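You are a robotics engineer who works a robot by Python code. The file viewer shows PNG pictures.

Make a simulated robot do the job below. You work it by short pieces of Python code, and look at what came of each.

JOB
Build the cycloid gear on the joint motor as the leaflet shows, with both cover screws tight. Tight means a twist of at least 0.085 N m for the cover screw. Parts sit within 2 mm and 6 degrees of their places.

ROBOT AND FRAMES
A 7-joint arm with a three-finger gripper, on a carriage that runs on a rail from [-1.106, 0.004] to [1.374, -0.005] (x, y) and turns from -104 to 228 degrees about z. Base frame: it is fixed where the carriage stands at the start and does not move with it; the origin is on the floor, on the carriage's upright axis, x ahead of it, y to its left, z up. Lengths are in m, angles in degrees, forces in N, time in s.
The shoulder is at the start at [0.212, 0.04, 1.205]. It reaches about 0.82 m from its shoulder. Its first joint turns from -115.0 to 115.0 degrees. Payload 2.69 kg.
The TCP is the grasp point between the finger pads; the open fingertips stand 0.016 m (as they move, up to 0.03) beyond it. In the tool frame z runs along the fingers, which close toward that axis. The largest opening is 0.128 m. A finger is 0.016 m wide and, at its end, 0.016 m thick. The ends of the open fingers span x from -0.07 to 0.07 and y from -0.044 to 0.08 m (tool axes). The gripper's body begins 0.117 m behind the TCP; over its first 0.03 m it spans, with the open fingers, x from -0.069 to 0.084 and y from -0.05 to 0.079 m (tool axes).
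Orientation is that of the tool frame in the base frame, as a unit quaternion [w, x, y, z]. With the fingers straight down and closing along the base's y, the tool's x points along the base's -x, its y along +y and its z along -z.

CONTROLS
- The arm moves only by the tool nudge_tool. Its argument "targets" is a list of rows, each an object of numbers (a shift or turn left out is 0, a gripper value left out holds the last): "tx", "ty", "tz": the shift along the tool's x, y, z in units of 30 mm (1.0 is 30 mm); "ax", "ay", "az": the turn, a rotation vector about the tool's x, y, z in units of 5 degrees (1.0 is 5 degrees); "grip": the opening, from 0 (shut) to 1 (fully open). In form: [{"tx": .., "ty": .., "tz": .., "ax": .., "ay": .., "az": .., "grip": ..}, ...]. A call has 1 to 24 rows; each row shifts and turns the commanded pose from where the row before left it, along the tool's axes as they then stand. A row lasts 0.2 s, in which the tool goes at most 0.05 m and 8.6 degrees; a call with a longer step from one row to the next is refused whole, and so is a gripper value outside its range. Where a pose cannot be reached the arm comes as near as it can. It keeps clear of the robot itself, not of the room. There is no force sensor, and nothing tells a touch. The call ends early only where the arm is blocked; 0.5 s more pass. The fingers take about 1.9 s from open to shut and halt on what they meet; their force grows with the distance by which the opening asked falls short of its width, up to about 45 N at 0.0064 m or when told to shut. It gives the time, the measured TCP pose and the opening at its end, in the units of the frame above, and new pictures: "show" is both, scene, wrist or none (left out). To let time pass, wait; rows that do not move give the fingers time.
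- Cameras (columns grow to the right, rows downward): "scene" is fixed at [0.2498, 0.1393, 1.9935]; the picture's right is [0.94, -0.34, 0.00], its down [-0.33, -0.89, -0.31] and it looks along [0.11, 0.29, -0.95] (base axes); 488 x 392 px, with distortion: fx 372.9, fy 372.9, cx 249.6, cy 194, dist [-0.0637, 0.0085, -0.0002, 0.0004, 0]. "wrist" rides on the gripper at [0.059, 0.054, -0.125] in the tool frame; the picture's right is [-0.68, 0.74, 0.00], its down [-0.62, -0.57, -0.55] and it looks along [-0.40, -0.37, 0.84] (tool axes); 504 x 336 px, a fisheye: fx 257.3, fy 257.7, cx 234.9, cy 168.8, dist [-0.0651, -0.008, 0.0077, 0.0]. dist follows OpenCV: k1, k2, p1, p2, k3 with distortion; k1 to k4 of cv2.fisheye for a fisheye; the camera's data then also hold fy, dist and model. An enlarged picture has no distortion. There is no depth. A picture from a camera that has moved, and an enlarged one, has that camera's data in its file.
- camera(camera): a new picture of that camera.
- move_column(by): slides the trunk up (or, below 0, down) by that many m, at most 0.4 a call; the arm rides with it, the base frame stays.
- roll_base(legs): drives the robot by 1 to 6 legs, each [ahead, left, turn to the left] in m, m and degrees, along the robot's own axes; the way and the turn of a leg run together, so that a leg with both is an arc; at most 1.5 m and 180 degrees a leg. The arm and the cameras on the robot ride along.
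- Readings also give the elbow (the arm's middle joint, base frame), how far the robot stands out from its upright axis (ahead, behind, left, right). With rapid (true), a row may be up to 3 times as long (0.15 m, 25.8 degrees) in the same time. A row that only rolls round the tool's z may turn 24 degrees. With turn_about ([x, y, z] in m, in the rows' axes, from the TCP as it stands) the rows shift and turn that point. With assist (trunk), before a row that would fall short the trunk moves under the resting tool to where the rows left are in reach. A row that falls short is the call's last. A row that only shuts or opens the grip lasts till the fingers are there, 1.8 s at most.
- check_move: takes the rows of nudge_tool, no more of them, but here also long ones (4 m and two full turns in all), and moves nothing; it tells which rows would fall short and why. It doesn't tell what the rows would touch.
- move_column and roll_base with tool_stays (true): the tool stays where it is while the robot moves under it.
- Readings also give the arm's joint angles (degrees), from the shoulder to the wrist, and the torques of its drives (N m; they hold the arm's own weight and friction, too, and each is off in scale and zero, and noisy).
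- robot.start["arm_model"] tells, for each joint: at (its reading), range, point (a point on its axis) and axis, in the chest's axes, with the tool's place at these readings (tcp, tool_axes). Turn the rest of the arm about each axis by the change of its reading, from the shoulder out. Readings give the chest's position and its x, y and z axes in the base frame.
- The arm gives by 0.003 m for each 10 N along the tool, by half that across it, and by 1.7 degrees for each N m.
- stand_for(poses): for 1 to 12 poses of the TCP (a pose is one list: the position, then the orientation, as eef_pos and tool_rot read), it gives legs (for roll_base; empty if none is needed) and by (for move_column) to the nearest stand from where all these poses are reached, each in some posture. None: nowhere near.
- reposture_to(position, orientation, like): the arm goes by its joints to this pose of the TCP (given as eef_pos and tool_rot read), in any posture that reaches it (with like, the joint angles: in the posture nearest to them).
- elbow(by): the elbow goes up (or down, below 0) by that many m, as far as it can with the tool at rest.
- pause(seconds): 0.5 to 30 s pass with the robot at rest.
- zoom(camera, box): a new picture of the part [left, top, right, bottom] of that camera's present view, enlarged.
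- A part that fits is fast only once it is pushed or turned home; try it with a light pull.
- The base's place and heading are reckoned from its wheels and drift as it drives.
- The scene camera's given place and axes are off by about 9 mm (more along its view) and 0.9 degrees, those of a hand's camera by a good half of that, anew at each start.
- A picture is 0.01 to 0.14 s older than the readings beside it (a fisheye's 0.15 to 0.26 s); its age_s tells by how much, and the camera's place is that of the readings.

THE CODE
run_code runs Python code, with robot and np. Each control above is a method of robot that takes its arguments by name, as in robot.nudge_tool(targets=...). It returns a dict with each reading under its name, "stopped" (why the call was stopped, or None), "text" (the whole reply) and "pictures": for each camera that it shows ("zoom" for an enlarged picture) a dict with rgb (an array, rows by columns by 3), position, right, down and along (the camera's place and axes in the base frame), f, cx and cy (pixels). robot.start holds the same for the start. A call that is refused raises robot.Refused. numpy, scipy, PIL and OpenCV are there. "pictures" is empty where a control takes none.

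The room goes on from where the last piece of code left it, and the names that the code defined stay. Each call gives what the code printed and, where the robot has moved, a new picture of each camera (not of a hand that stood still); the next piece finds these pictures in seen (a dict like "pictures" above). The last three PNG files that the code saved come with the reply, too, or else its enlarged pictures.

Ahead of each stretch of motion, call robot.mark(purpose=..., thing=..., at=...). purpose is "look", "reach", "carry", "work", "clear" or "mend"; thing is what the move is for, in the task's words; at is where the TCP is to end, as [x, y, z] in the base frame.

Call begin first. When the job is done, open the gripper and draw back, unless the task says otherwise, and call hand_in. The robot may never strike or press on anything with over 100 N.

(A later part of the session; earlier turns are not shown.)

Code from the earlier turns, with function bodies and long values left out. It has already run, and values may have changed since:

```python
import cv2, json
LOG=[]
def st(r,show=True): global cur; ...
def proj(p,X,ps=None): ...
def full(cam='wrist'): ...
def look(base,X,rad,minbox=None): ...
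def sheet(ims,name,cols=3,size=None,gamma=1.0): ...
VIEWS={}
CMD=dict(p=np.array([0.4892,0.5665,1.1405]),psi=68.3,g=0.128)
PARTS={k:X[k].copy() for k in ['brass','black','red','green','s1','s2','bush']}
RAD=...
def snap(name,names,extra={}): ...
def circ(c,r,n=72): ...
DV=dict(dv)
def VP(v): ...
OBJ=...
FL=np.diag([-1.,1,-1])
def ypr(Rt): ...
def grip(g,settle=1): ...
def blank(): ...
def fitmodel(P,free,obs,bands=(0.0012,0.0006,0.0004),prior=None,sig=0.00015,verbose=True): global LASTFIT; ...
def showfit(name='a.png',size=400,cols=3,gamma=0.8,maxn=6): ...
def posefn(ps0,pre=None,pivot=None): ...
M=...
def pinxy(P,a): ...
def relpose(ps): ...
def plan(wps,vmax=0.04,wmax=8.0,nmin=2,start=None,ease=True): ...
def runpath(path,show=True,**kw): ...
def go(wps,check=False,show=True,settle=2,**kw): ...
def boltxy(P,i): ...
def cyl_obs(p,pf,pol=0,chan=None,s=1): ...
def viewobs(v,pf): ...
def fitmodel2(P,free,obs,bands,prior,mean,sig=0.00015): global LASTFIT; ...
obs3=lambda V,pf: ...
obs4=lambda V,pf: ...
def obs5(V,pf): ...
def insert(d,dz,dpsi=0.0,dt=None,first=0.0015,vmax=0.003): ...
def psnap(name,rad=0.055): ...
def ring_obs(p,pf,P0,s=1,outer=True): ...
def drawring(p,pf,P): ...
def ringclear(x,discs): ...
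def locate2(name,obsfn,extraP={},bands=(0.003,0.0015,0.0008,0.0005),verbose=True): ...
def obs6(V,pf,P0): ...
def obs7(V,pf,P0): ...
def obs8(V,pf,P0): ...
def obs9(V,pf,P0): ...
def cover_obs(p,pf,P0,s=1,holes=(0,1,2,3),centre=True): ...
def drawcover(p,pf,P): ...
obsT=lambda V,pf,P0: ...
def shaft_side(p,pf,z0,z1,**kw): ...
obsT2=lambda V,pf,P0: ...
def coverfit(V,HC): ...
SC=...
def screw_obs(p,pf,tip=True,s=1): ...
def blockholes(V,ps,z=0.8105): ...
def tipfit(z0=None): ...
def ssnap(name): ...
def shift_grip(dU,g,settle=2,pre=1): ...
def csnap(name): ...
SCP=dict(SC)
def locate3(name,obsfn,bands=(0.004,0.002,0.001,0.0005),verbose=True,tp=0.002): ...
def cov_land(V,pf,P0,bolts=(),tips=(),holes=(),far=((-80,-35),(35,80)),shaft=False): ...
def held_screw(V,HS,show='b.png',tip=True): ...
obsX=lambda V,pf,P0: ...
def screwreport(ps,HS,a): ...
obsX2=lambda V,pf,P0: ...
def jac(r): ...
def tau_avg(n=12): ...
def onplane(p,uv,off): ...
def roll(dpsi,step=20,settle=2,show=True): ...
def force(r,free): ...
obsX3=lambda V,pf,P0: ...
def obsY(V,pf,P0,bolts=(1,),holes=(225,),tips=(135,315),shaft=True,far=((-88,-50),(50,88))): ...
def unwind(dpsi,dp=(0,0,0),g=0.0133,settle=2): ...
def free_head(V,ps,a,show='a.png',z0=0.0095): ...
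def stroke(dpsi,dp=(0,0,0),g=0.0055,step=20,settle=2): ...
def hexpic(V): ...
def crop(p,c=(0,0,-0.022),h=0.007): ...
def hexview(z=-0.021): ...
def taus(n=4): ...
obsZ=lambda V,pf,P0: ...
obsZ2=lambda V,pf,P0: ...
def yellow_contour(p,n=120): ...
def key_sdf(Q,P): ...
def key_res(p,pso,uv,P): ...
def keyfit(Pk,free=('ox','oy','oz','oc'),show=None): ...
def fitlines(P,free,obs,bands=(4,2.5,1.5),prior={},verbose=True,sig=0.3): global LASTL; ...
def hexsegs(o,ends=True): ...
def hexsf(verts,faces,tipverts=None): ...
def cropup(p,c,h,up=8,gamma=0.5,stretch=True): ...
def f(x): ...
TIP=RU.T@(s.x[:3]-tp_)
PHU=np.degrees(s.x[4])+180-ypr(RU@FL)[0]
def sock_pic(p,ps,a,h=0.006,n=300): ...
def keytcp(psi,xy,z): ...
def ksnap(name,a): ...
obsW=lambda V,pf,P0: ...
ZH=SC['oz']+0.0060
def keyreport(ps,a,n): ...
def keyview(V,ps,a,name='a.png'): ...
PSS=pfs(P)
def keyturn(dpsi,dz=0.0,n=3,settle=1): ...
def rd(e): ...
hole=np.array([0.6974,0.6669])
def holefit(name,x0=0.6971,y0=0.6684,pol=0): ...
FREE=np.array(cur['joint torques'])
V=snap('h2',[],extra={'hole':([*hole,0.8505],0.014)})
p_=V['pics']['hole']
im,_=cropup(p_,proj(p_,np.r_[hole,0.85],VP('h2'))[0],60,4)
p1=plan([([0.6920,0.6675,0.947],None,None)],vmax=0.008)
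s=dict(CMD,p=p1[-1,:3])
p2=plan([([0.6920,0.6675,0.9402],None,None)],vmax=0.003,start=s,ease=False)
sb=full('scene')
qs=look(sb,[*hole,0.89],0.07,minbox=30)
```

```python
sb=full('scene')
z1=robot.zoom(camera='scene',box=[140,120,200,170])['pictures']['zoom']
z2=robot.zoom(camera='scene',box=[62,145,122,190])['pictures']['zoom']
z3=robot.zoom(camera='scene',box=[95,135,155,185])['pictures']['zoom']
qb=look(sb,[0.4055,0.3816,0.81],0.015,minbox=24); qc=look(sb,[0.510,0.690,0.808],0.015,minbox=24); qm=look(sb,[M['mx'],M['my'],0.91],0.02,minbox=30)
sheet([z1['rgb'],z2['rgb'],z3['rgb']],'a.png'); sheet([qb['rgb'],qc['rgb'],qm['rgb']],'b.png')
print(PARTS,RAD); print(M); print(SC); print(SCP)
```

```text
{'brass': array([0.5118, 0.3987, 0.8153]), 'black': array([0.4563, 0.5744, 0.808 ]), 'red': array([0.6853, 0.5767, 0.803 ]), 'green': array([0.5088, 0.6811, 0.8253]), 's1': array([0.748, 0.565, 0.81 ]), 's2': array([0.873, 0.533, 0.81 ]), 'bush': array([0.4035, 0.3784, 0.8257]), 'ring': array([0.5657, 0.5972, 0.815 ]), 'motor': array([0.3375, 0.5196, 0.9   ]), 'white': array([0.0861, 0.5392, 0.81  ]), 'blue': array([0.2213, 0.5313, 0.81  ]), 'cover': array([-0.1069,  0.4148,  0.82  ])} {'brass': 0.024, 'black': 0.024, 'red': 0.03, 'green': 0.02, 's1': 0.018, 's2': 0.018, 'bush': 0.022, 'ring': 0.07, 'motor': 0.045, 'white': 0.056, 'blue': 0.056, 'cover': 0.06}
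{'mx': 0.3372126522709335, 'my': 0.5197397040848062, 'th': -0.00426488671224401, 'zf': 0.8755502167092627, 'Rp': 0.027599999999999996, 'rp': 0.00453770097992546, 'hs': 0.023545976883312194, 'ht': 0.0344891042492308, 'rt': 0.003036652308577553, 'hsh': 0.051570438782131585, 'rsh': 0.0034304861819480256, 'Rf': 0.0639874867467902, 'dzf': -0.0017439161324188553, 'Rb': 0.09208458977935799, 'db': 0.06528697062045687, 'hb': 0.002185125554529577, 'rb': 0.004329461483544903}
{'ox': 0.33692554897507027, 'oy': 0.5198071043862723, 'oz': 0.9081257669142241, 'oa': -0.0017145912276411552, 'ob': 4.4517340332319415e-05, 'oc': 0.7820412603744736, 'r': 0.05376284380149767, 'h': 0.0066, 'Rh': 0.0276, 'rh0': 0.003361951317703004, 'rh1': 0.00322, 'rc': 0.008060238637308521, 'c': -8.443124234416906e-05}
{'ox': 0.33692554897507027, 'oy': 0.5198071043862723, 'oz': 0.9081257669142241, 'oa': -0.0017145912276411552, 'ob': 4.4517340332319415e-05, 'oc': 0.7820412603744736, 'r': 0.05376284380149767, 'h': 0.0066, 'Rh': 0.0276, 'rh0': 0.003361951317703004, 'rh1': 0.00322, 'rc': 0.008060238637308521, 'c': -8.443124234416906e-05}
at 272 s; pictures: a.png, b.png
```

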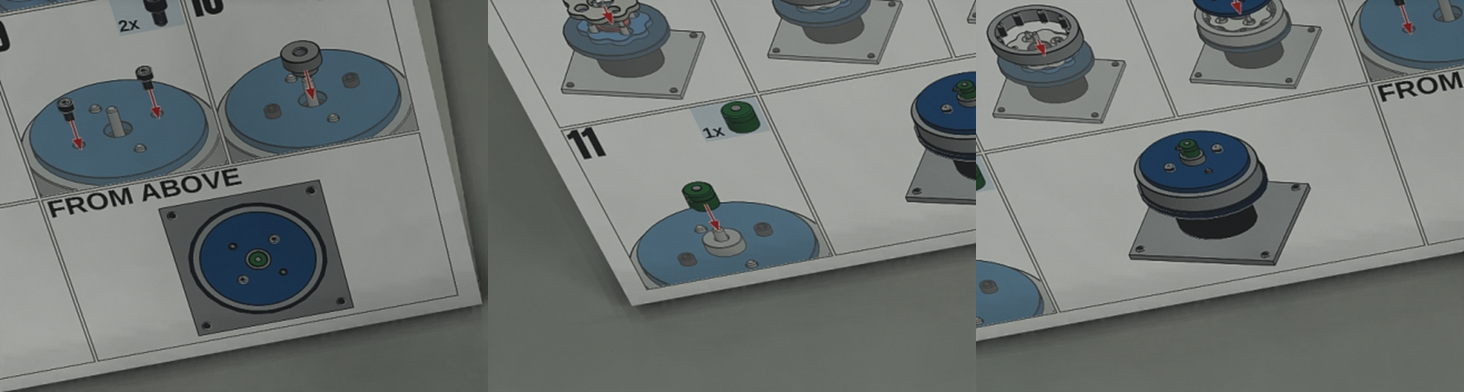

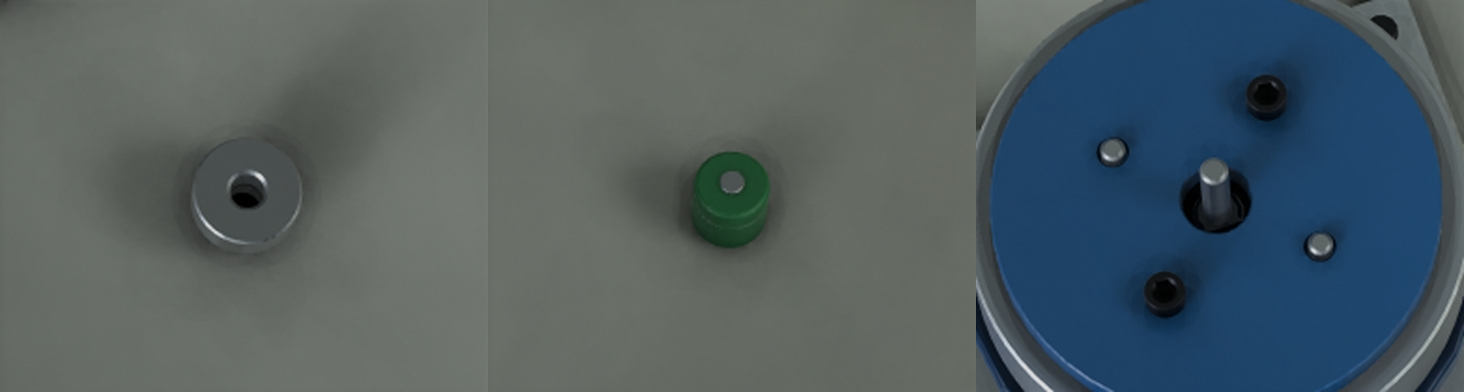

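```python
print(OBJ)
for k,c in (('bush',np.array([0.4055,0.3816,0.81])),('green',np.array([0.510,0.690,0.808]))):
    L_=[]
    for n,V in VIEWS.items():
        if k in V['pics'] and V['cam']=='wrist':
            o=VP(n)[0]; dd=o-c; L_.append((np.degrees(np.arctan2(np.hypot(*dd[:2]),dd[2])),np.linalg.norm(dd),n))
    L_.sort(reverse=True); print(k,[(n,round(a),round(d_,2)) for a,d_,n in L_])
    ims=[]
    for a,d_,n in L_[:6]:
        p_=VIEWS[n]['pics'][k]; s_=p_['f']*0.02/d_
        im,_=cropup(p_,proj(p_,c,VP(n))[0],int(s_),max(1,int(round(240/s_)))); ims.append(cv2.resize(im,(480,480),interpolation=cv2.INTER_CUBIC))
    sheet(ims,'a.png' if k=='bush' else 'b.png')
```

```text
{'brass': {'c': array([0.5141, 0.402 ]), 'zt': np.float64(0.8099728107795143), 'r': np.float64(0.014811964078848725), 'zb': np.float64(0.8002532422579776)}, 'black': {'c': array([0.4563, 0.5744]), 'zt': np.float64(0.8098204725269862), 'r': np.float64(0.014691936125777879), 'zb': np.float64(0.7999835736431444)}, 'red': {'c': array([0.6853, 0.5767]), 'zt': np.float64(0.8034893912876138), 'r': np.float64(0.02126755579716345), 'zb': np.float64(0.8000959693536817)}, 'bush': {'c': array([0.4055, 0.3816]), 'zt': 0.8171433046462164, 'r': 0.011747294742856284, 'zb': 0.8074342694434813}, 'green': {'c': array([0.5103, 0.6899]), 'zt': 0.8150124820701851, 'r': 0.008702540638972725, 'zb': 0.799428297906403}, 'ring': {'c': array([0.5681, 0.536 ]), 'zt': np.float64(0.825514550609973), 'r': np.float64(0.06024007655321435), 'zb': np.float64(0.7997312623334927)}}
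bush [('X11', 43, np.float64(0.34)), ('X6', 43, np.float64(0.34)), ('C', 42, np.float64(0.2)), ('X10', 39, np.float64(0.32)), ('X8', 38, np.float64(0.32)), ('X9', 38, np.float64(0.32)), ('X7', 38, np.float64(0.32)), ('X4', 37, np.float64(0.32)), ('X3', 37, np.float64(0.33)), ('X2', 37, np.float64(0.33)), ('B2', 36, np.float64(0.22)), ('B', 36, np.float64(0.22)), ('X1', 35, np.float64(0.34)), ('Z5', 33, np.float64(0.3)), ('Z4', 33, np.float64(0.3)), ('Z3', 33, np.float64(0.3)), ('H2', 32, np.float64(0.27)), ('T5', 32, np.float64(0.28)), ('Z2', 31, np.float64(0.31)), ('T4', 31, np.float64(0.28)), ('M', 31, np.float64(0.34)), ('K', 31, np.float64(0.34)), ('k1t', 30, np.float64(0.42)), ('k2t', 30, np.float64(0.42)), ('X5', 30, np.float64(0.29)), ('T3', 30, np.float64(0.29)), ('Z1', 30, np.float64(0.32)), ('T2', 30, np.float64(0.29)), ('W6', 30, np.float64(0.41)), ('W0', 29, np.float64(0.52)), ('A2', 29, np.float64(0.23)), ('k2c', 28, np.float64(0.41)), ('W5', 28, np.float64(0.4)), ('T', 28, np.float64(0.32)), ('k2b', 27, np.float64(0.41)), ('W2', 27, np.float64(0.41)), ('W4', 27, np.float64(0.41)), ('W3', 27, np.float64(0.41)), ('H', 27, np.float64(0.33)), ('k2a', 27, np.float64(0.42)), ('W1', 27, np.float64(0.42)), ('A', 22, np.float64(0.31))]
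green [('H2', 54, np.float64(0.4)), ('T5', 54, np.float64(0.4)), ('T4', 53, np.float64(0.4)), ('T2', 52, np.float64(0.41)), ('T3', 52, np.float64(0.41)), ('E3', 51, np.float64(0.39)), ('E4', 51, np.float64(0.39)), ('E', 51, np.float64(0.4)), ('E2', 51, np.float64(0.4)), ('L', 49, np.float64(0.26)), ('T', 49, np.float64(0.43)), ('H', 48, np.float64(0.44)), ('A2', 46, np.float64(0.3)), ('D', 46, np.float64(0.43)), ('A', 37, np.float64(0.36)), ('P', 34, np.float64(0.21)), ('V1', 22, np.float64(0.49))]
at 272 s; pictures: a.png, b.png
```

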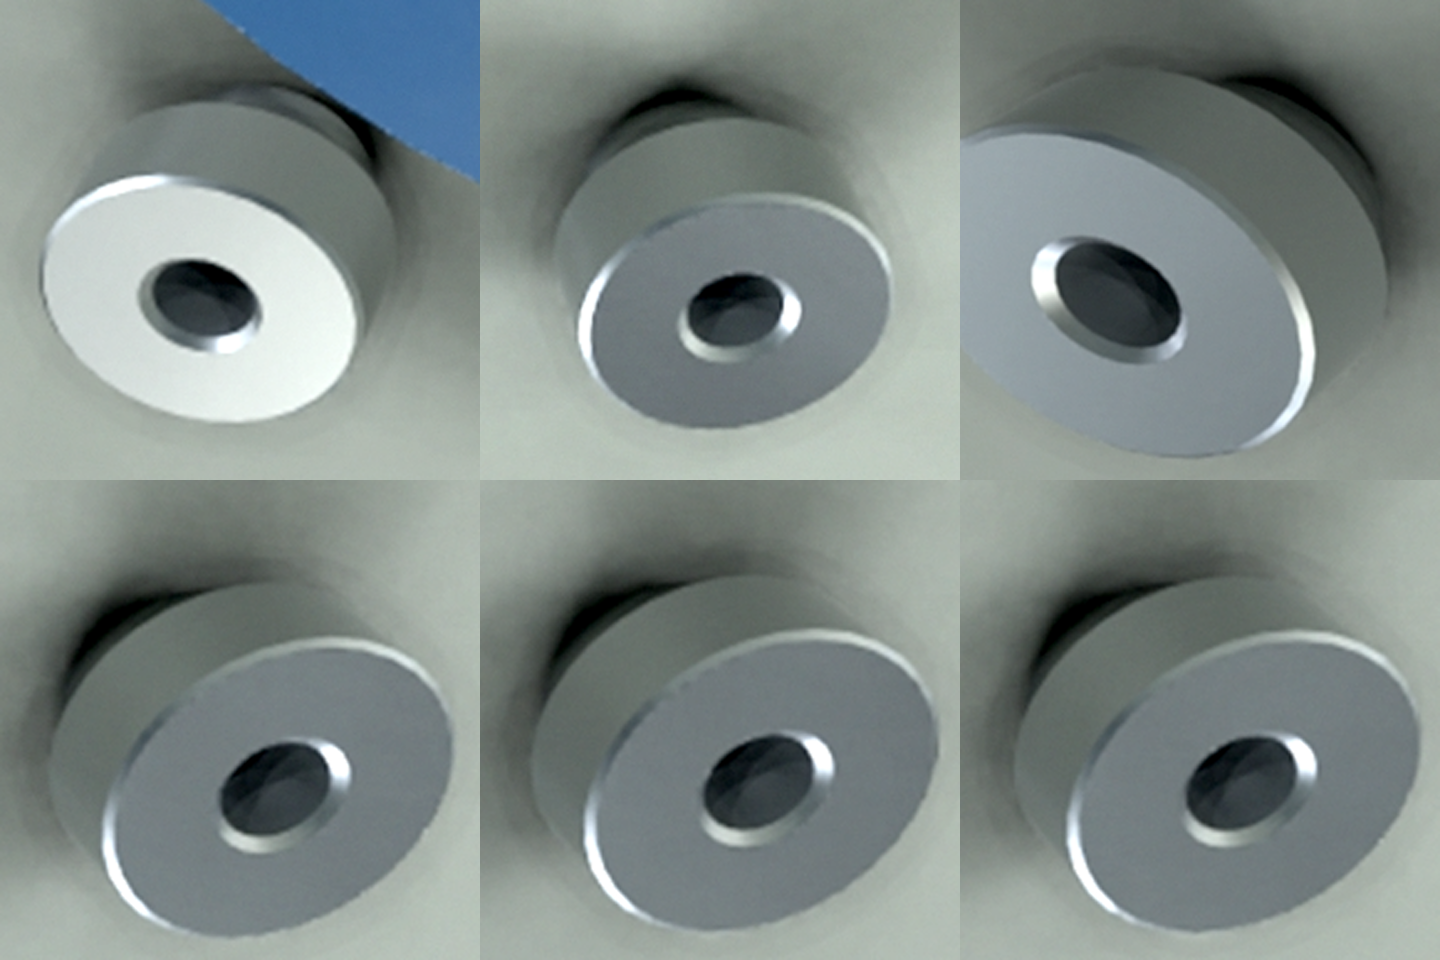

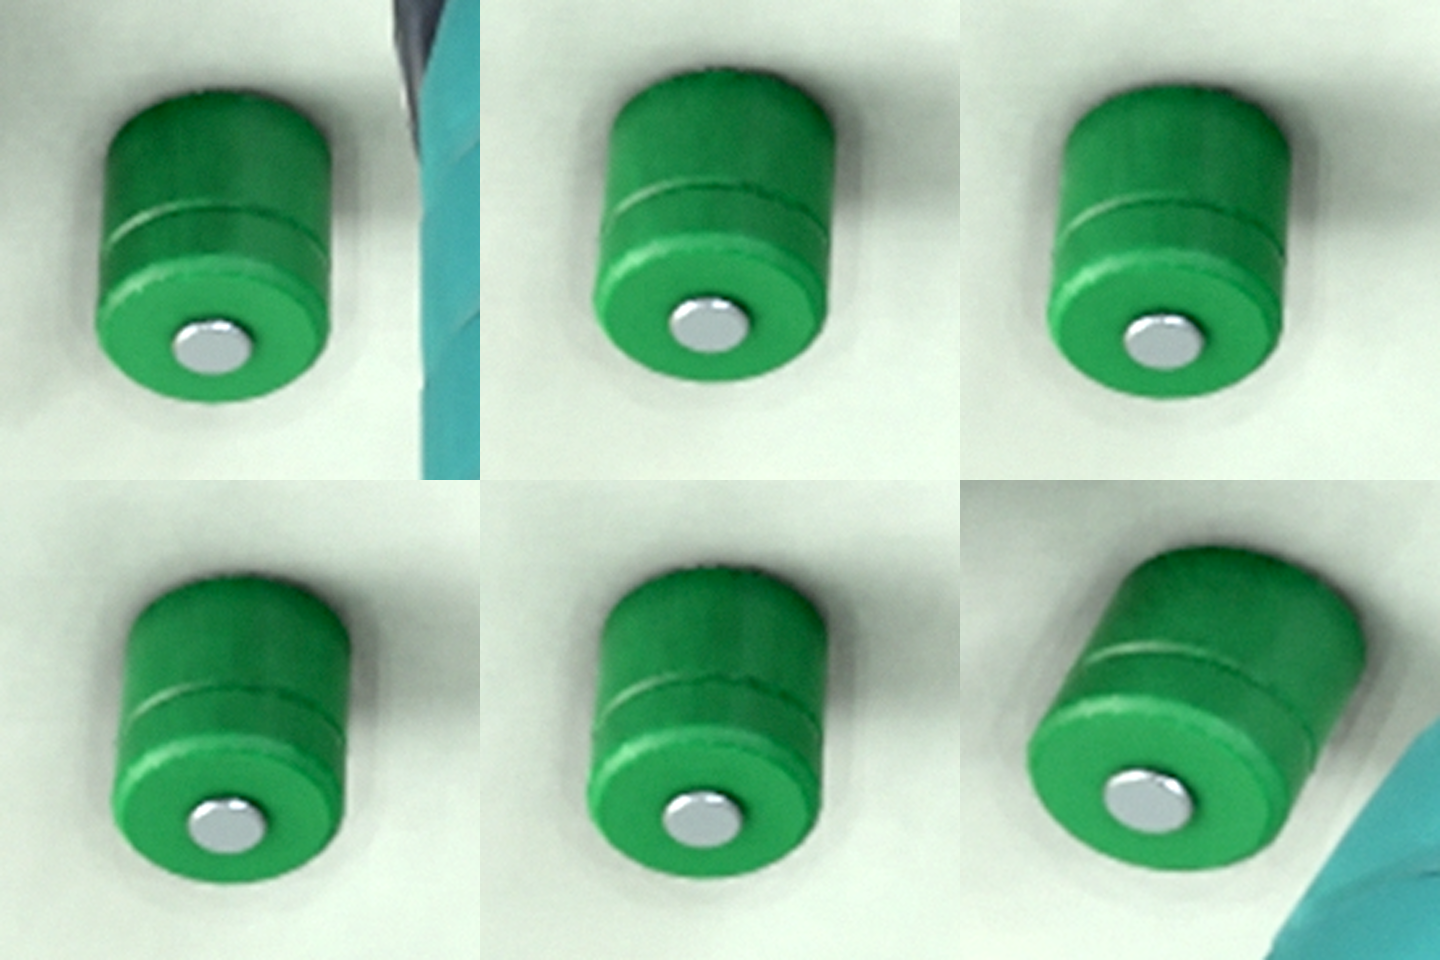

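```python
cb=np.array([0.4055,0.3816])
for psi in (45,-15,105):
    wps=[(CMD['p']+[0,0,0.045],None,0.05),([0.60,0.57,0.99],(psi+29.7)/2,0.045),([*cb+[0.02,0.015],0.90],psi,0.036),([*cb,0.865],psi,0.036),([*cb,0.840],psi,0.036)]
    go(wps,check=True)
print([ (e['time_s'],e['eef_pos'],e['joint angles']) for e in LOG[:12]])
print(robot.start['arm_model'])
blank()
```

```text
15 every row is in reach
15 every row is in reach
16 every row is in reach
[(3.4, [0.4892, 0.5668, 1.1408], [-14.8, 6.0, 21.6, 91.5, -22.5, 79.2, -13.7]), (5.7, [0.5074, 0.4421, 0.9691], [-23.7, 30.3, 27.3, 136.6, -4.8, 18.6, 47.1]), (7.2, [0.5075, 0.4413, 0.8902], [-23.4, 29.7, 27.1, 136.7, -5.0, 18.7, 47.5]), (8.9, [0.5131, 0.4023, 0.865], [-33.3, 50.5, 31.4, 140.2, -2.2, 9.9, 78.4]), (9.4, [0.512, 0.4003, 0.8654], [-33.3, 50.5, 31.3, 140.3, -2.4, 10.0, 78.5]), (10.7, [0.5145, 0.4029, 0.8326], [-40.2, 59.9, 39.0, 135.3, -1.7, 6.7, 76.9]), (12.1, [0.5142, 0.4031, 0.8325], [-40.2, 59.8, 39.1, 135.3, -1.7, 6.7, 77.0]), (16.6, [0.3374, 0.5216, 0.9847], [-32.7, 7.0, 18.1, 116.0, -14.2, 53.4, -48.8]), (18.4, [0.3363, 0.521, 0.9336], [-33.2, 7.5, 24.9, 120.7, -10.3, 39.9, -45.9]), (19.3, [0.3371, 0.5217, 0.9334], [-33.0, 7.4, 25.2, 120.5, -10.3, 39.8, -46.5]), (20.6, [0.3365, 0.5222, 0.9301], [-32.9, 7.4, 25.7, 120.6, -9.8, 39.1, -46.6]), (21.6, [0.3369, 0.5225, 0.9303], [-32.8, 7.4, 25.7, 120.6, -9.7, 39.1, -46.9])]
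{'at': [-14.74, 6.0, 21.55, 91.47, -22.46, 79.17, -13.73], 'range': [[-112.0, 112.0], [-135.0, 135.0], [-18.0, 155.0], [2.0, 147.0], [-164.0, 164.0], [-164.0, 164.0], [-172.0, 172.0]], 'point': [[0.06, 0.0, -0.1], [0.2118, 0.04, -0.02], [0.2118, 0.04, 0.0], [0.3484, 0.0609, 0.2542], [0.4298, 0.0735, 0.2574], [0.574, 0.0956, 0.1954], [0.574, 0.0956, 0.1254]], 'axis': [[0.0, 0.0, -1.0], [0.0, 0.0, -1.0], [-0.1519, 0.9884, 0.0], [-0.1519, 0.9884, 0.0], [0.9097, 0.1398, -0.3911], [0.2055, 0.8412, -0.5001], [0.0, 0.0, -1.0]], 'slides': [False, False, False, False, False, False, False], 'tcp': [0.574, 0.0956, -0.0846], 'tool_axes': [[-1.0, 0.0, 0.0], [0.0, 1.0, 0.0], [0.0, 0.0, -1.0]]}
at 272 s; pictures: scene, wrist, a.png
```

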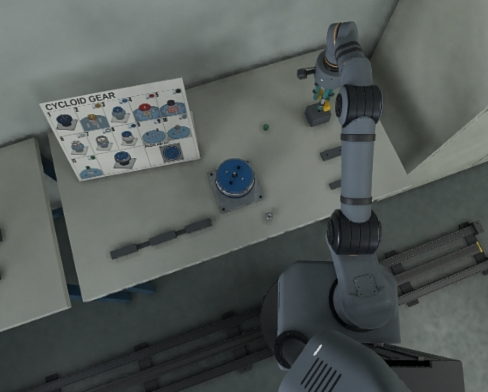

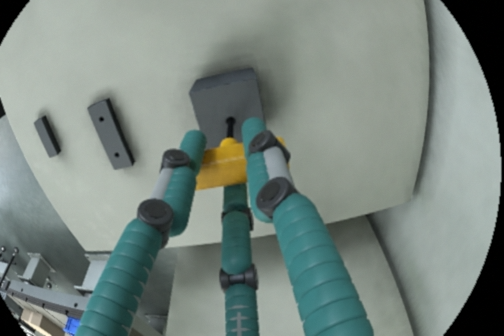

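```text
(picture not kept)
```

```python
robot.mark(purpose='clear',thing='hex key',at=[0.692,0.6675,0.978])
p=CMD['p']+[0.0003,0,-0.0013]
runpath(np.array([np.r_[p,CMD['psi'],CMD['g'],CMD['t']]]),show=False)
grip(0.045,settle=0)
go([([0.6920,0.6675,0.978],None,None)],vmax=0.015,settle=0)
robot.mark(purpose='reach',thing='grey bush',at=[0.4055,0.3816,0.840])
go([([0.66,0.635,0.985],31,0.044),([0.425,0.400,0.895],44,0.037),([0.4055,0.3816,0.866],45,0.036)],vmax=0.036,settle=3)
V=snap('b1',[],extra={'bush':([*cb,0.815],0.02)}); DV['b1']=np.zeros(6)
sb=full('scene'); qs=look(sb,[*hole,0.89],0.07,minbox=30)
sheet([V['pics']['bush']['rgb'],qs['rgb']],'a.png')
```

```text
t=273.7 p [0.6922 0.6679 0.9363] ypr [29.8   0.14 -0.08] gap 0.0448 stopped None 
   q [-13.1, 10.6, 55.7, 56.9, -22.7, 79.9, 18.2] tau [-0.29, 0.06, -17.92, -5.59, 0.11, -0.14, -0.02] base [0.4865, -0.0004, 68.3] chestz 1.1403
t=275.0 p [0.6908 0.6679 0.9755] ypr [29.91  0.11  0.03] gap 0.0445 stopped None 
   q [-11.6, 8.5, 53.0, 52.6, -26.0, 88.6, 15.5] tau [0.69, -0.51, -17.35, -6.18, -0.07, 0.05, -0.04] base [0.4865, -0.0004, 68.3] chestz 1.1403
   cmd [0.692  0.6675 0.978 ] 29.7 err mm [-1.2  0.4 -2.5] rows 4
t=278.4 p [0.4053 0.3813 0.8624] ypr [44.77  0.12  0.3 ] gap 0.0364 stopped None 
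   q [-70.3, 52.6, 29.9, 146.2, 2.1, 4.5, 36.8] tau [0.1, -0.45, -9.78, -1.7, -0.05, -0.08, -0.01] base [0.4865, -0.0004, 68.3] chestz 1.1418
   cmd [0.4055 0.3816 0.866 ] 45.0 err mm [-0.2 -0.3 -3.6] rows 16
at 278 s; pictures: scene, wrist, a.png
```

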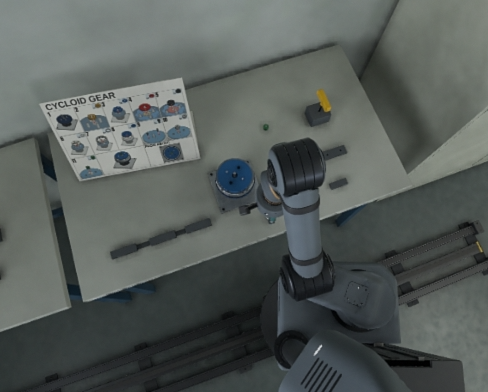

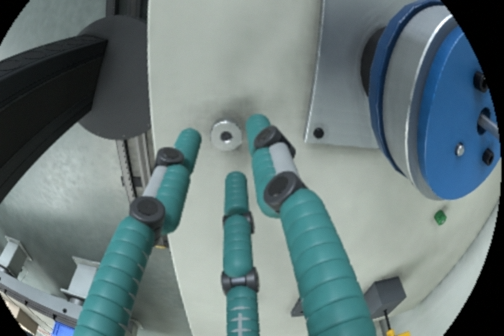

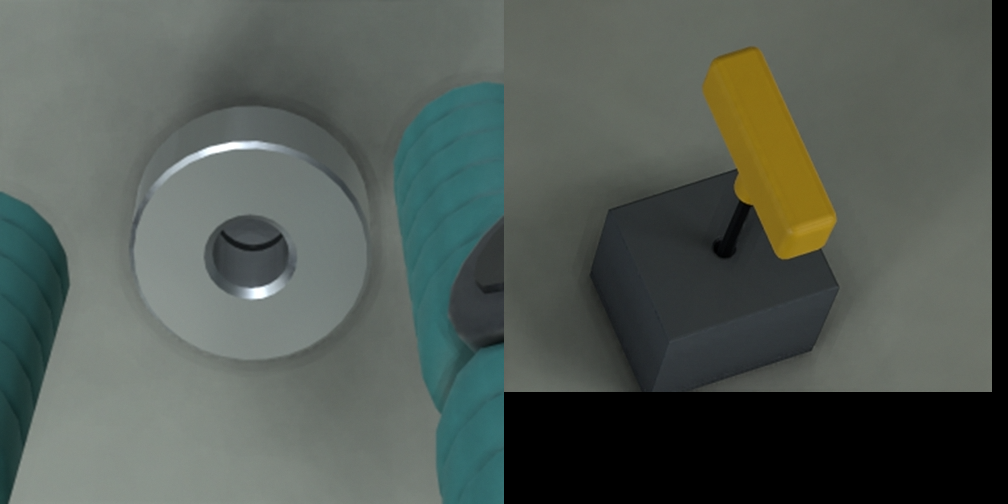

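```python
V=VIEWS['b1']; ps=VP('b1'); pf=posefn(ps); pb=V['pics']['bush']
def bush_obs(pb,pf,far=(-80,80),near=(110,250)):
    return [(pb,pf,'arc',lambda P:(P['x'],P['y'],P['zt']-0.0005,P['r']),dict(arc=far,n=40)),
     (pb,pf,'arc',lambda P:(P['x'],P['y'],P['zt']-P['h'],P['r']),dict(arc=near,n=40)),
     (pb,pf,'arc',lambda P:(P['x'],P['y'],P['zt'],P['rc']),dict(arc=(100,260),n=24,pol=1))]
P=dict(x=0.4055,y=0.3816,zt=0.8176,r=0.01175,h=0.0102,rc=0.0046)
P=fitmodel(P,['x','y'],bush_obs(pb,pf),bands=(0.002,0.001,0.0005))
P=fitmodel(P,['x','y','zt','h','rc'],bush_obs(pb,pf),bands=(0.0005,0.0003))
print(P); BU=dict(P)
tp_,RU=relpose(ps); print('tool',tp_,'bush in U',RU.T@(np.array([P['x'],P['y'],P['zt']])-tp_)*1000)
def ov(p_,ps,curves,c,h,up):
    im,o_=cropup(p_,proj(p_,np.array(c),ps)[0],h,up)
    for cu in curves:
        uv=(proj(p_,cu,ps)-o_+0.5)*up-0.5; cv2.polylines(im,[np.round(uv*16).astype(np.int32)],False,(255,0,0),1,cv2.LINE_AA,4)
    return im
c=np.array([P['x'],P['y'],P['zt']])
sheet([ov(pb,ps,[circ(c-[0,0,0.0005],P['r']),circ(c-[0,0,P['h']],P['r']),circ(c,P['rc']),circ(c-[0,0,0.0009],0.0037)],c,170,3)],'a.png')
```

```text
x=404.72(0.03) y=381.34(0.04) | med res mm 0.072 n 104
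x=403.95(0.59) y=381.37(0.03) zt=819.15(1.06) h=10.01(0.50) rc=4.54(0.09) | med res mm 0.037 n 104
{'x': 0.40395245235367827, 'y': 0.3813655441298089, 'zt': 0.8191506882383618, 'r': 0.01175, 'h': 0.01000715479445002, 'rc': 0.004539326155548972}
tool [0.4046 0.3827 0.8629] bush in U [ -1.4101  -0.6268 -43.7033]
at 278 s; pictures: a.png
```

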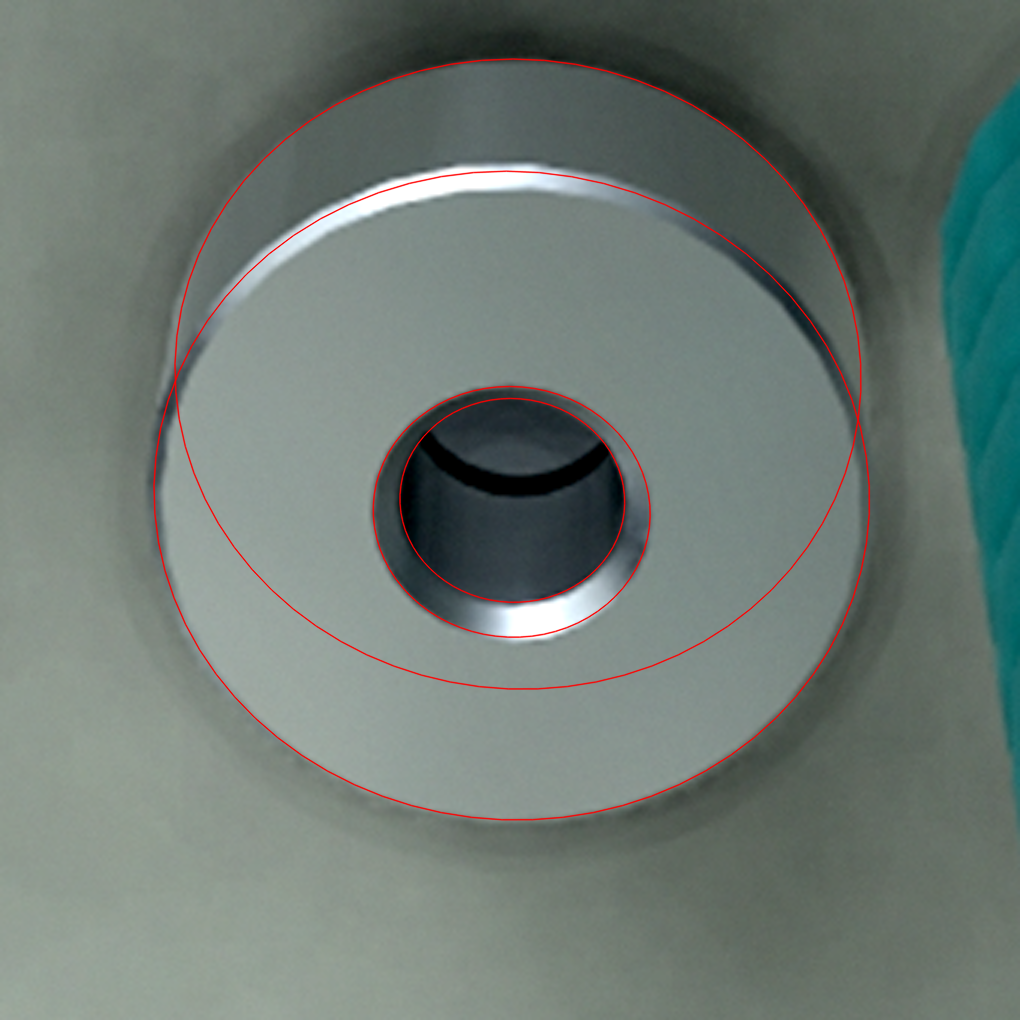

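```python
go([([0.4053,0.3803,0.852],None,0.034),([0.4053,0.3803,0.8425],None,0.031)],vmax=0.007,settle=2)
def bushmeas(name,P0=None):
    V=snap(name,[],extra={'bush':([*cb,0.815],0.02)}); DV[name]=np.zeros(6); ps=VP(name); pf=posefn(ps); pb=V['pics']['bush']
    P=dict(P0 or BU)
    P=fitmodel(P,['x','y'],bush_obs(pb,pf,far=(-70,50),near=(135,250)),bands=(0.002,0.001,0.0005))
    P=fitmodel(P,['x','y','zt'],bush_obs(pb,pf,far=(-70,50),near=(135,250)),bands=(0.0005,0.0003))
    tp_,RU=relpose(ps); c=np.array([P['x'],P['y'],P['zt']]); u=RU.T@(c-tp_); print('tool',tp_,'bush in U',u*1000)
    sheet([ov(pb,ps,[circ(c-[0,0,0.0005],P['r']),circ(c-[0,0,P['h']],P['r']),circ(c,P['rc'])],c,240,2)],'a.png'); return P,u
P,u=bushmeas('b2')
```

```text
t=279.9 p [0.4045 0.38   0.8403] ypr [44.77  0.26 -0.02] gap 0.0315 stopped None 
   q [-75.3, 59.2, 34.6, 143.5, 3.3, 2.4, 35.1] tau [0.62, -0.62, -10.44, -1.04, -0.06, -0.09, 0.04] base [0.4865, -0.0004, 68.3] chestz 1.1357
   cmd [0.4053 0.3803 0.8425] 45.0 err mm [-0.8 -0.3 -2.2] rows 7
x=405.65(0.02) y=381.96(0.04) | med res mm 0.060 n 104
x=405.19(0.12) y=382.04(0.03) zt=819.94(0.23) | med res mm 0.042 n 102
tool [0.4044 0.3812 0.8413] bush in U [  1.2273   0.0103 -21.3877]
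at 280 s; pictures: scene, wrist, a.png
```

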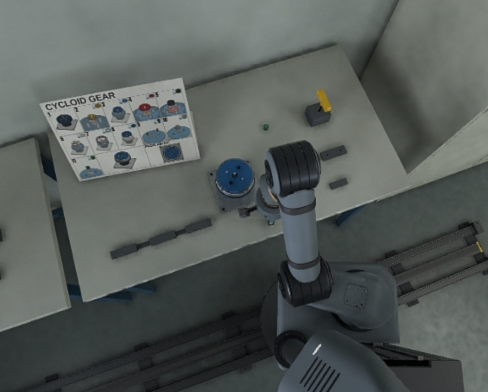

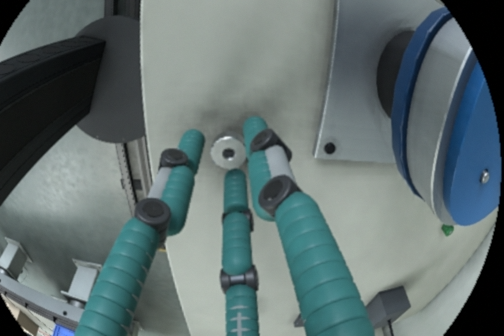

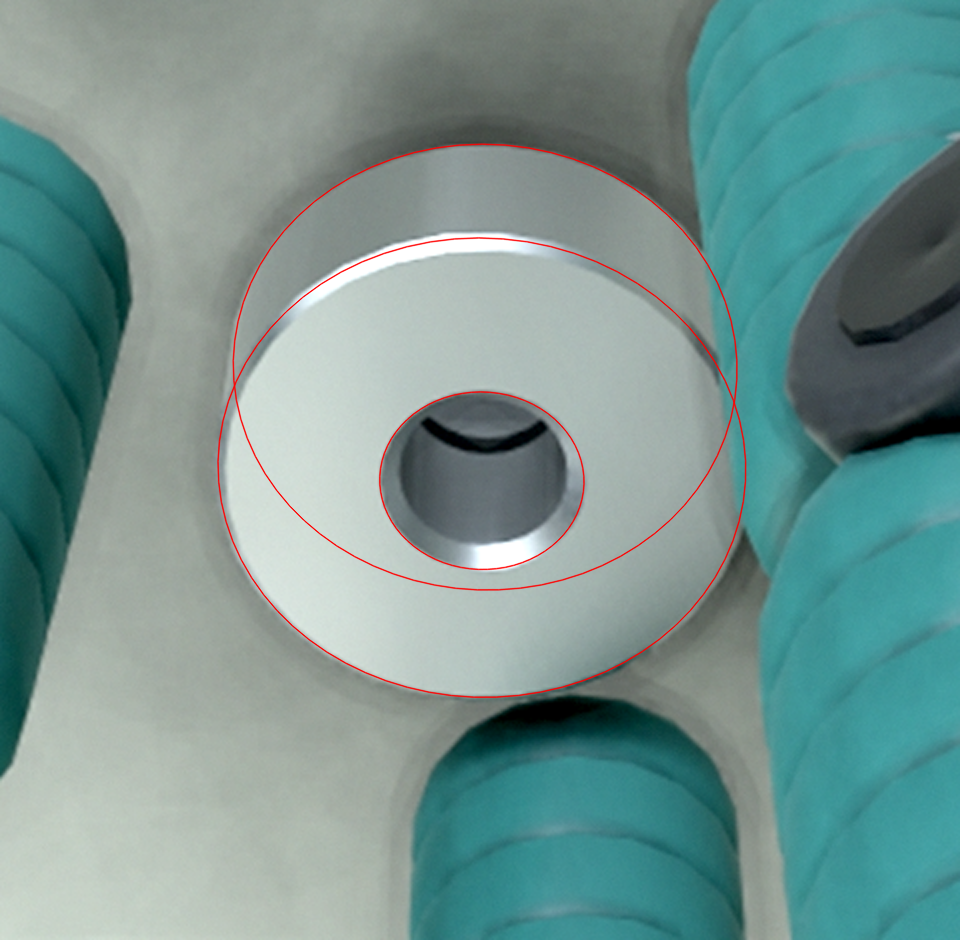

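```python
shift_grip([0.0009,0,0],0.0198)
P,u=bushmeas('b3',P)
```

```text
t=281.4 p [0.4043 0.3798 0.8402] ypr [44.77  0.26 -0.02] gap 0.0236 stopped None 
   q [-75.3, 59.2, 34.6, 143.5, 3.3, 2.3, 35.1] tau [0.13, -0.36, -10.35, -1.33, -0.05, -0.08, -0.01] base [0.4865, -0.0004, 68.3] chestz 1.1356
x=404.76(0.03) y=380.99(0.04) | med res mm 0.045 n 79
x=404.64(0.17) y=381.03(0.05) zt=820.16(0.32) | med res mm 0.038 n 76
tool [0.4043 0.3809 0.8413] bush in U [  0.3605  -0.1897 -21.1882]
at 281 s; pictures: scene, wrist, a.png
```

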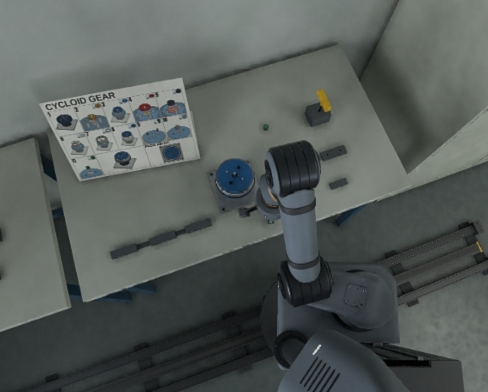

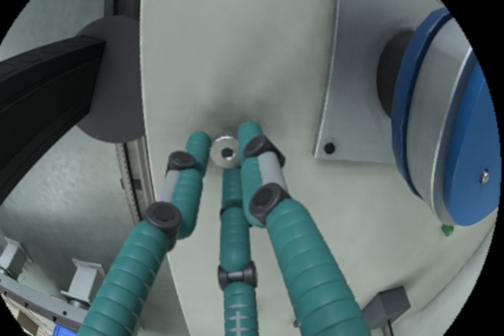

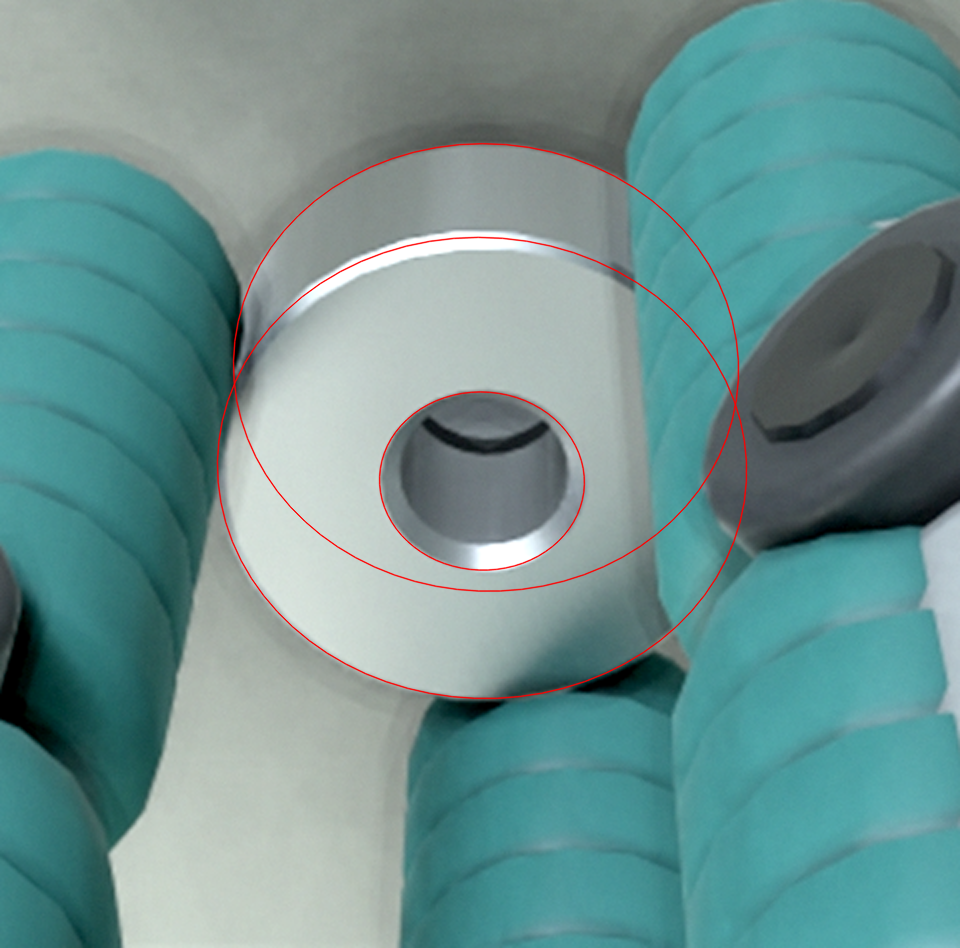

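```python
BU=dict(P)
robot.mark(purpose='carry',thing='grey bush',at=[0.3372,0.5197,0.941])
go([(CMD['p']+[-0.001,0.003,0.025],None,None),([0.393,0.408,0.955],None,None),([0.358,0.478,0.984],None,None),([0.3376,0.5186,0.978],None,None)],vmax=0.028,settle=3)
def bsnap(name):
    tp0=np.array(cur['eef_pos'])
    ex={'cov':([M['mx'],M['my'],M['zf']+0.032],0.062),'t0':([M['mx'],M['my'],M['zf']+0.045],0.014),'held':(tp0+[0,0,-0.028],0.022)}
    for a_ in (45,135,225,315): ex['t%d'%a_]=([*pinxy(M,a_),M['zf']+0.036],0.011)
    for i in range(4): ex['bolt%d'%i]=([*boltxy(M,i),0.809],0.015)
    V=snap(name,[],extra=ex); DV[name]=np.zeros(6); return V
V=bsnap('b4'); sb=full('scene'); qs=look(sb,[M['mx'],M['my'],0.935],0.02,minbox=30); V['scene']=qs
sheet([V['pics']['cov']['rgb'],V['pics']['held']['rgb'],qs['rgb']],'a.png')
```

```text
t=284.1 p [0.3368 0.5192 0.977 ] ypr [44.67  0.21  0.09] gap 0.0236 stopped None 
   q [-73.5, 44.6, 28.9, 100.8, -15.5, 58.9, 36.5] tau [-0.06, 0.02, -13.42, -5.33, -0.07, 0.0, 0.0] base [0.4865, -0.0004, 68.3] chestz 1.1437
   cmd [0.3376 0.5186 0.978 ] 45.0 err mm [-0.8  0.6 -1. ] rows 13
at 284 s; pictures: scene, wrist, a.png
```

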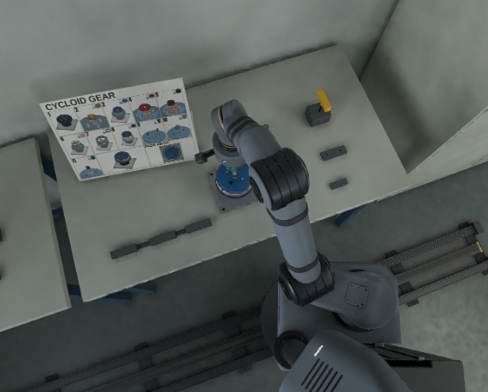

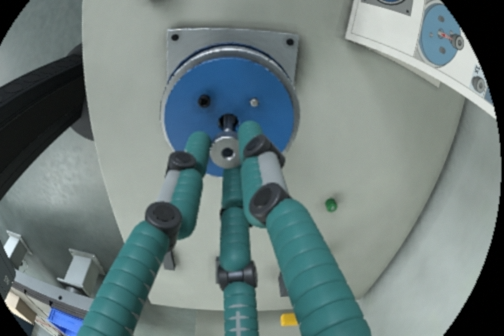

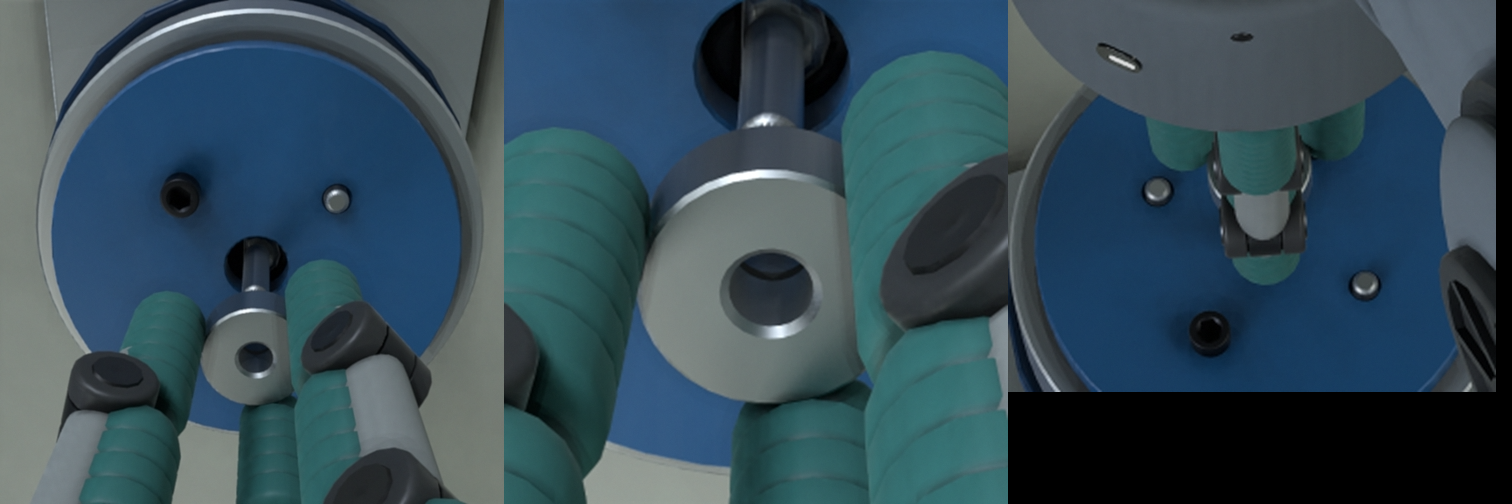

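```python
def obsB(V,pf,P0):
    pc_=V['pics']; o=cov_land(V,pf,P0,bolts=[i for i in (1,2) if 'bolt%d'%i in pc_],far=((-110,-60),(70,110)))
    o+=[(pc_['t135'],pf,'arc',lambda P:(*pinxy(P,135),P['zf']+P['ht'],P['rt']),dict(arc=(-85,85),n=16,chan=[1,0,0],pol=-1,s=2,bs=0.7))]
    return o
def heldfit(V,ps,P0,obsf=bush_obs,free=('x','y','zt'),**kw):
    pf=posefn(ps); pb=V['pics']['held']; P=dict(P0)
    P=fitmodel(P,['x','y'],obsf(pb,pf,**kw),bands=(0.002,0.001,0.0005),verbose=False)
    return fitmodel(P,list(free),obsf(pb,pf,**kw),bands=(0.0005,0.0003))
ps=locate3('b4',obsB); showfit('b.png')
tp_,RU=relpose(ps); c=tp_+RU@u; print('tool',tp_,ypr(RU@FL))
P=heldfit(V,ps,dict(BU,x=c[0],y=c[1],zt=c[2]),far=(-70,40),near=(150,250))
c=np.array([P['x'],P['y'],P['zt']]); print('bush top',c,'in U',1000*RU.T@(c-tp_),'need',1000*(np.array([M['mx'],M['my']])-c[:2]))
sh=np.array([M['mx'],M['my'],M['zf']+M['hsh']])
im1=ov(V['pics']['held'],ps,[circ(c-[0,0,0.0005],P['r']),circ(c-[0,0,P['h']],P['r']),circ(c,P['rc']),circ(sh,M['rsh']),circ(np.array([SC['ox'],SC['oy'],0.9084]),SC['rc'])],c-[0,0,0.012],240,2)
im2=ov(qs,PSS,[circ(c-[0,0,0.0005],P['r']),circ(c-[0,0,P['h']],P['r'])]+[circ(np.r_[pinxy(M,a),M['zf']+M['ht']],M['rt']) for a in (135,315)]+[circ(np.r_[pinxy(M,225),ZH],0.0048)],c-[0,0,0.02],160,3)
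sheet([im1,im2],'a.png')
```

```text
ex=0.56(0.24) ey=0.22(0.22) ez=0.34(0.10) ea=-0.65(2.60) eb=-0.91(3.07) ec=-0.17(2.61) | med res mm 0.025 n 48
tool [0.3378 0.5202 0.977 ] [44.7468  0.0577 -0.0068]
x=337.89(0.19) y=520.36(0.05) zt=956.52(0.35) | med res mm 0.029 n 82
bush top [0.3379 0.5204 0.9565] in U [  0.2004   0.0517 -20.5048] need [-0.6742 -0.6228]
Traceback (most recent call last):
  File "code173", line 14, in <module>
    im1=ov(V['pics']['held'],ps,[circ(c-[0,0,0.0005],P['r']),circ(c-[0,0,P['h']],P['r']),circ(c,P['rc']),circ(sh,M['rsh']),circ(np.array([SC['ox'],SC['oy'],0.9084]),SC['rc'])],c-[0,0,0.012],240,2)
  File "code169", line 13, in ov
    im,o_=cropup(p_,proj(p_,np.array(c),ps)[0],h,up)
          ~~~~~~^^^^^^^^^^^^^^^^^^^^^^^^^^^^^^^^^^^^
  File "code142", line 4, in cropup
    if stretch: lo,hi=np.percentile(im,[0.5,99.5]); im=np.clip((im-lo)/(hi-lo),0,1)**0.8*255
                      ~~~~~~~~~~~~~^^^^^^^^^^^^^^^
IndexError: index -1 is out of bounds for axis 0 with size 0
at 284 s; pictures: b.png
```

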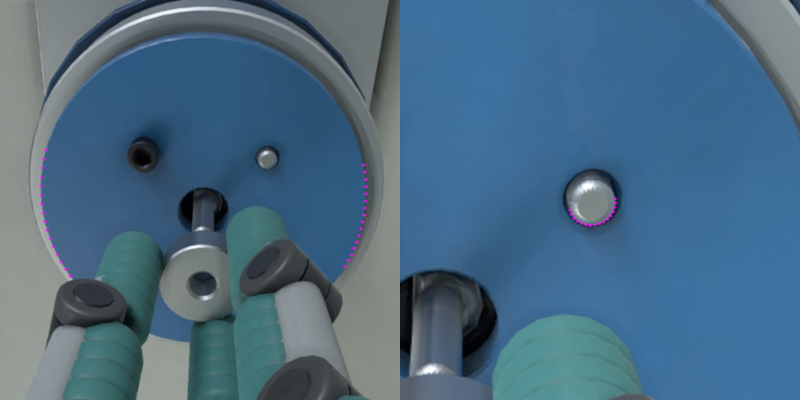

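```python
print(V['pics'].keys(),[np.round(boltxy(M,i),3) for i in range(4)])
def nearbolts(V):
    o=V['base']['position']; return [i for i in range(4) if 'bolt%d'%i in V['pics'] and np.linalg.norm(np.array(boltxy(M,i))-np.array(o[:2]))<0.1]
def obsB(V,pf,P0):
    pc_=V['pics']; o=cov_land(V,pf,P0,bolts=nearbolts(V),far=((-110,-60),(70,110)))
    o+=[(pc_['t135'],pf,'arc',lambda P:(*pinxy(P,135),P['zf']+P['ht'],P['rt']),dict(arc=(-85,85),n=16,chan=[1,0,0],pol=-1,s=2,bs=0.7))]
    return o
print(nearbolts(V))
def ov(p_,ps,curves,c,h,up):
    uv0=proj(p_,np.array(c),ps)[0]; H_,W_=p_['rgb'].shape[:2]; h=int(min(h,H_//2-2,W_//2-2)); uv0=np.array([np.clip(uv0[0],h+1,W_-h-2),np.clip(uv0[1],h+1,H_-h-2)])
    im,o_=cropup(p_,uv0,h,up)
    for cu in curves:
        uv=(proj(p_,cu,ps)-o_+0.5)*up-0.5; cv2.polylines(im,[np.round(uv*16).astype(np.int32)],False,(255,0,0),1,cv2.LINE_AA,4)
    return im
def bushrep(name,u0):
    V=VIEWS[name]; ps=locate3(name,obsB); tp_,RU=relpose(ps); c=tp_+RU@u0; print('tool',tp_,ypr(RU@FL))
    P=heldfit(V,ps,dict(BU,x=c[0],y=c[1],zt=c[2]),far=(-70,40),near=(150,250))
    c=np.array([P['x'],P['y'],P['zt']]); u=RU.T@(c-tp_); d=np.r_[np.array([M['mx'],M['my']])-c[:2],0]; print('bush top',c,'in U',1000*u,'need',1000*d,'flange over cover %.2f'%(1000*(c[2]-P['h']-0.9084)))
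    sh=np.array([M['mx'],M['my'],M['zf']+M['hsh']])
    im1=ov(V['pics']['held'],ps,[circ(c-[0,0,0.0005],P['r']),circ(c-[0,0,P['h']],P['r']),circ(c,P['rc']),circ(sh,M['rsh']),circ(np.array([SC['ox'],SC['oy'],0.9084]),SC['rc'])],c-[0,0,0.012],240,2)
    im2=ov(V['scene'],PSS,[circ(c-[0,0,0.0005],P['r']),circ(c-[0,0,P['h']],P['r'])]+[circ(np.r_[pinxy(M,a),M['zf']+M['ht']],M['rt']) for a in (135,315)]+[circ(np.r_[pinxy(M,225),ZH],0.0048)],c-[0,0,0.02],160,3)
    sheet([im1,im2],'a.png'); return d,u,c
d,u,c=bushrep('b4',u)
```

```text
dict_keys(['cov', 't0', 'held', 't45', 't135', 't225', 't315', 'bolt0', 'bolt1', 'bolt2', 'bolt3']) [array([0.272, 0.455]), array([0.402, 0.454]), array([0.403, 0.585]), array([0.272, 0.585])]
[0, 3]
ex=0.62(0.16) ey=0.04(0.08) ez=0.46(0.10) ea=1.48(0.73) eb=0.33(1.06) ec=-0.79(0.69) | med res mm 0.039 n 112
tool [0.3379 0.52   0.9771] [44.7112  0.0226  0.1297]
x=337.87(0.18) y=520.25(0.04) zt=956.72(0.34) | med res mm 0.029 n 80
bush top [0.3379 0.5202 0.9567] in U [  0.1753   0.1089 -20.4143] need [-0.6544 -0.5101  0.    ] flange over cover 38.31
at 284 s; pictures: a.png
```

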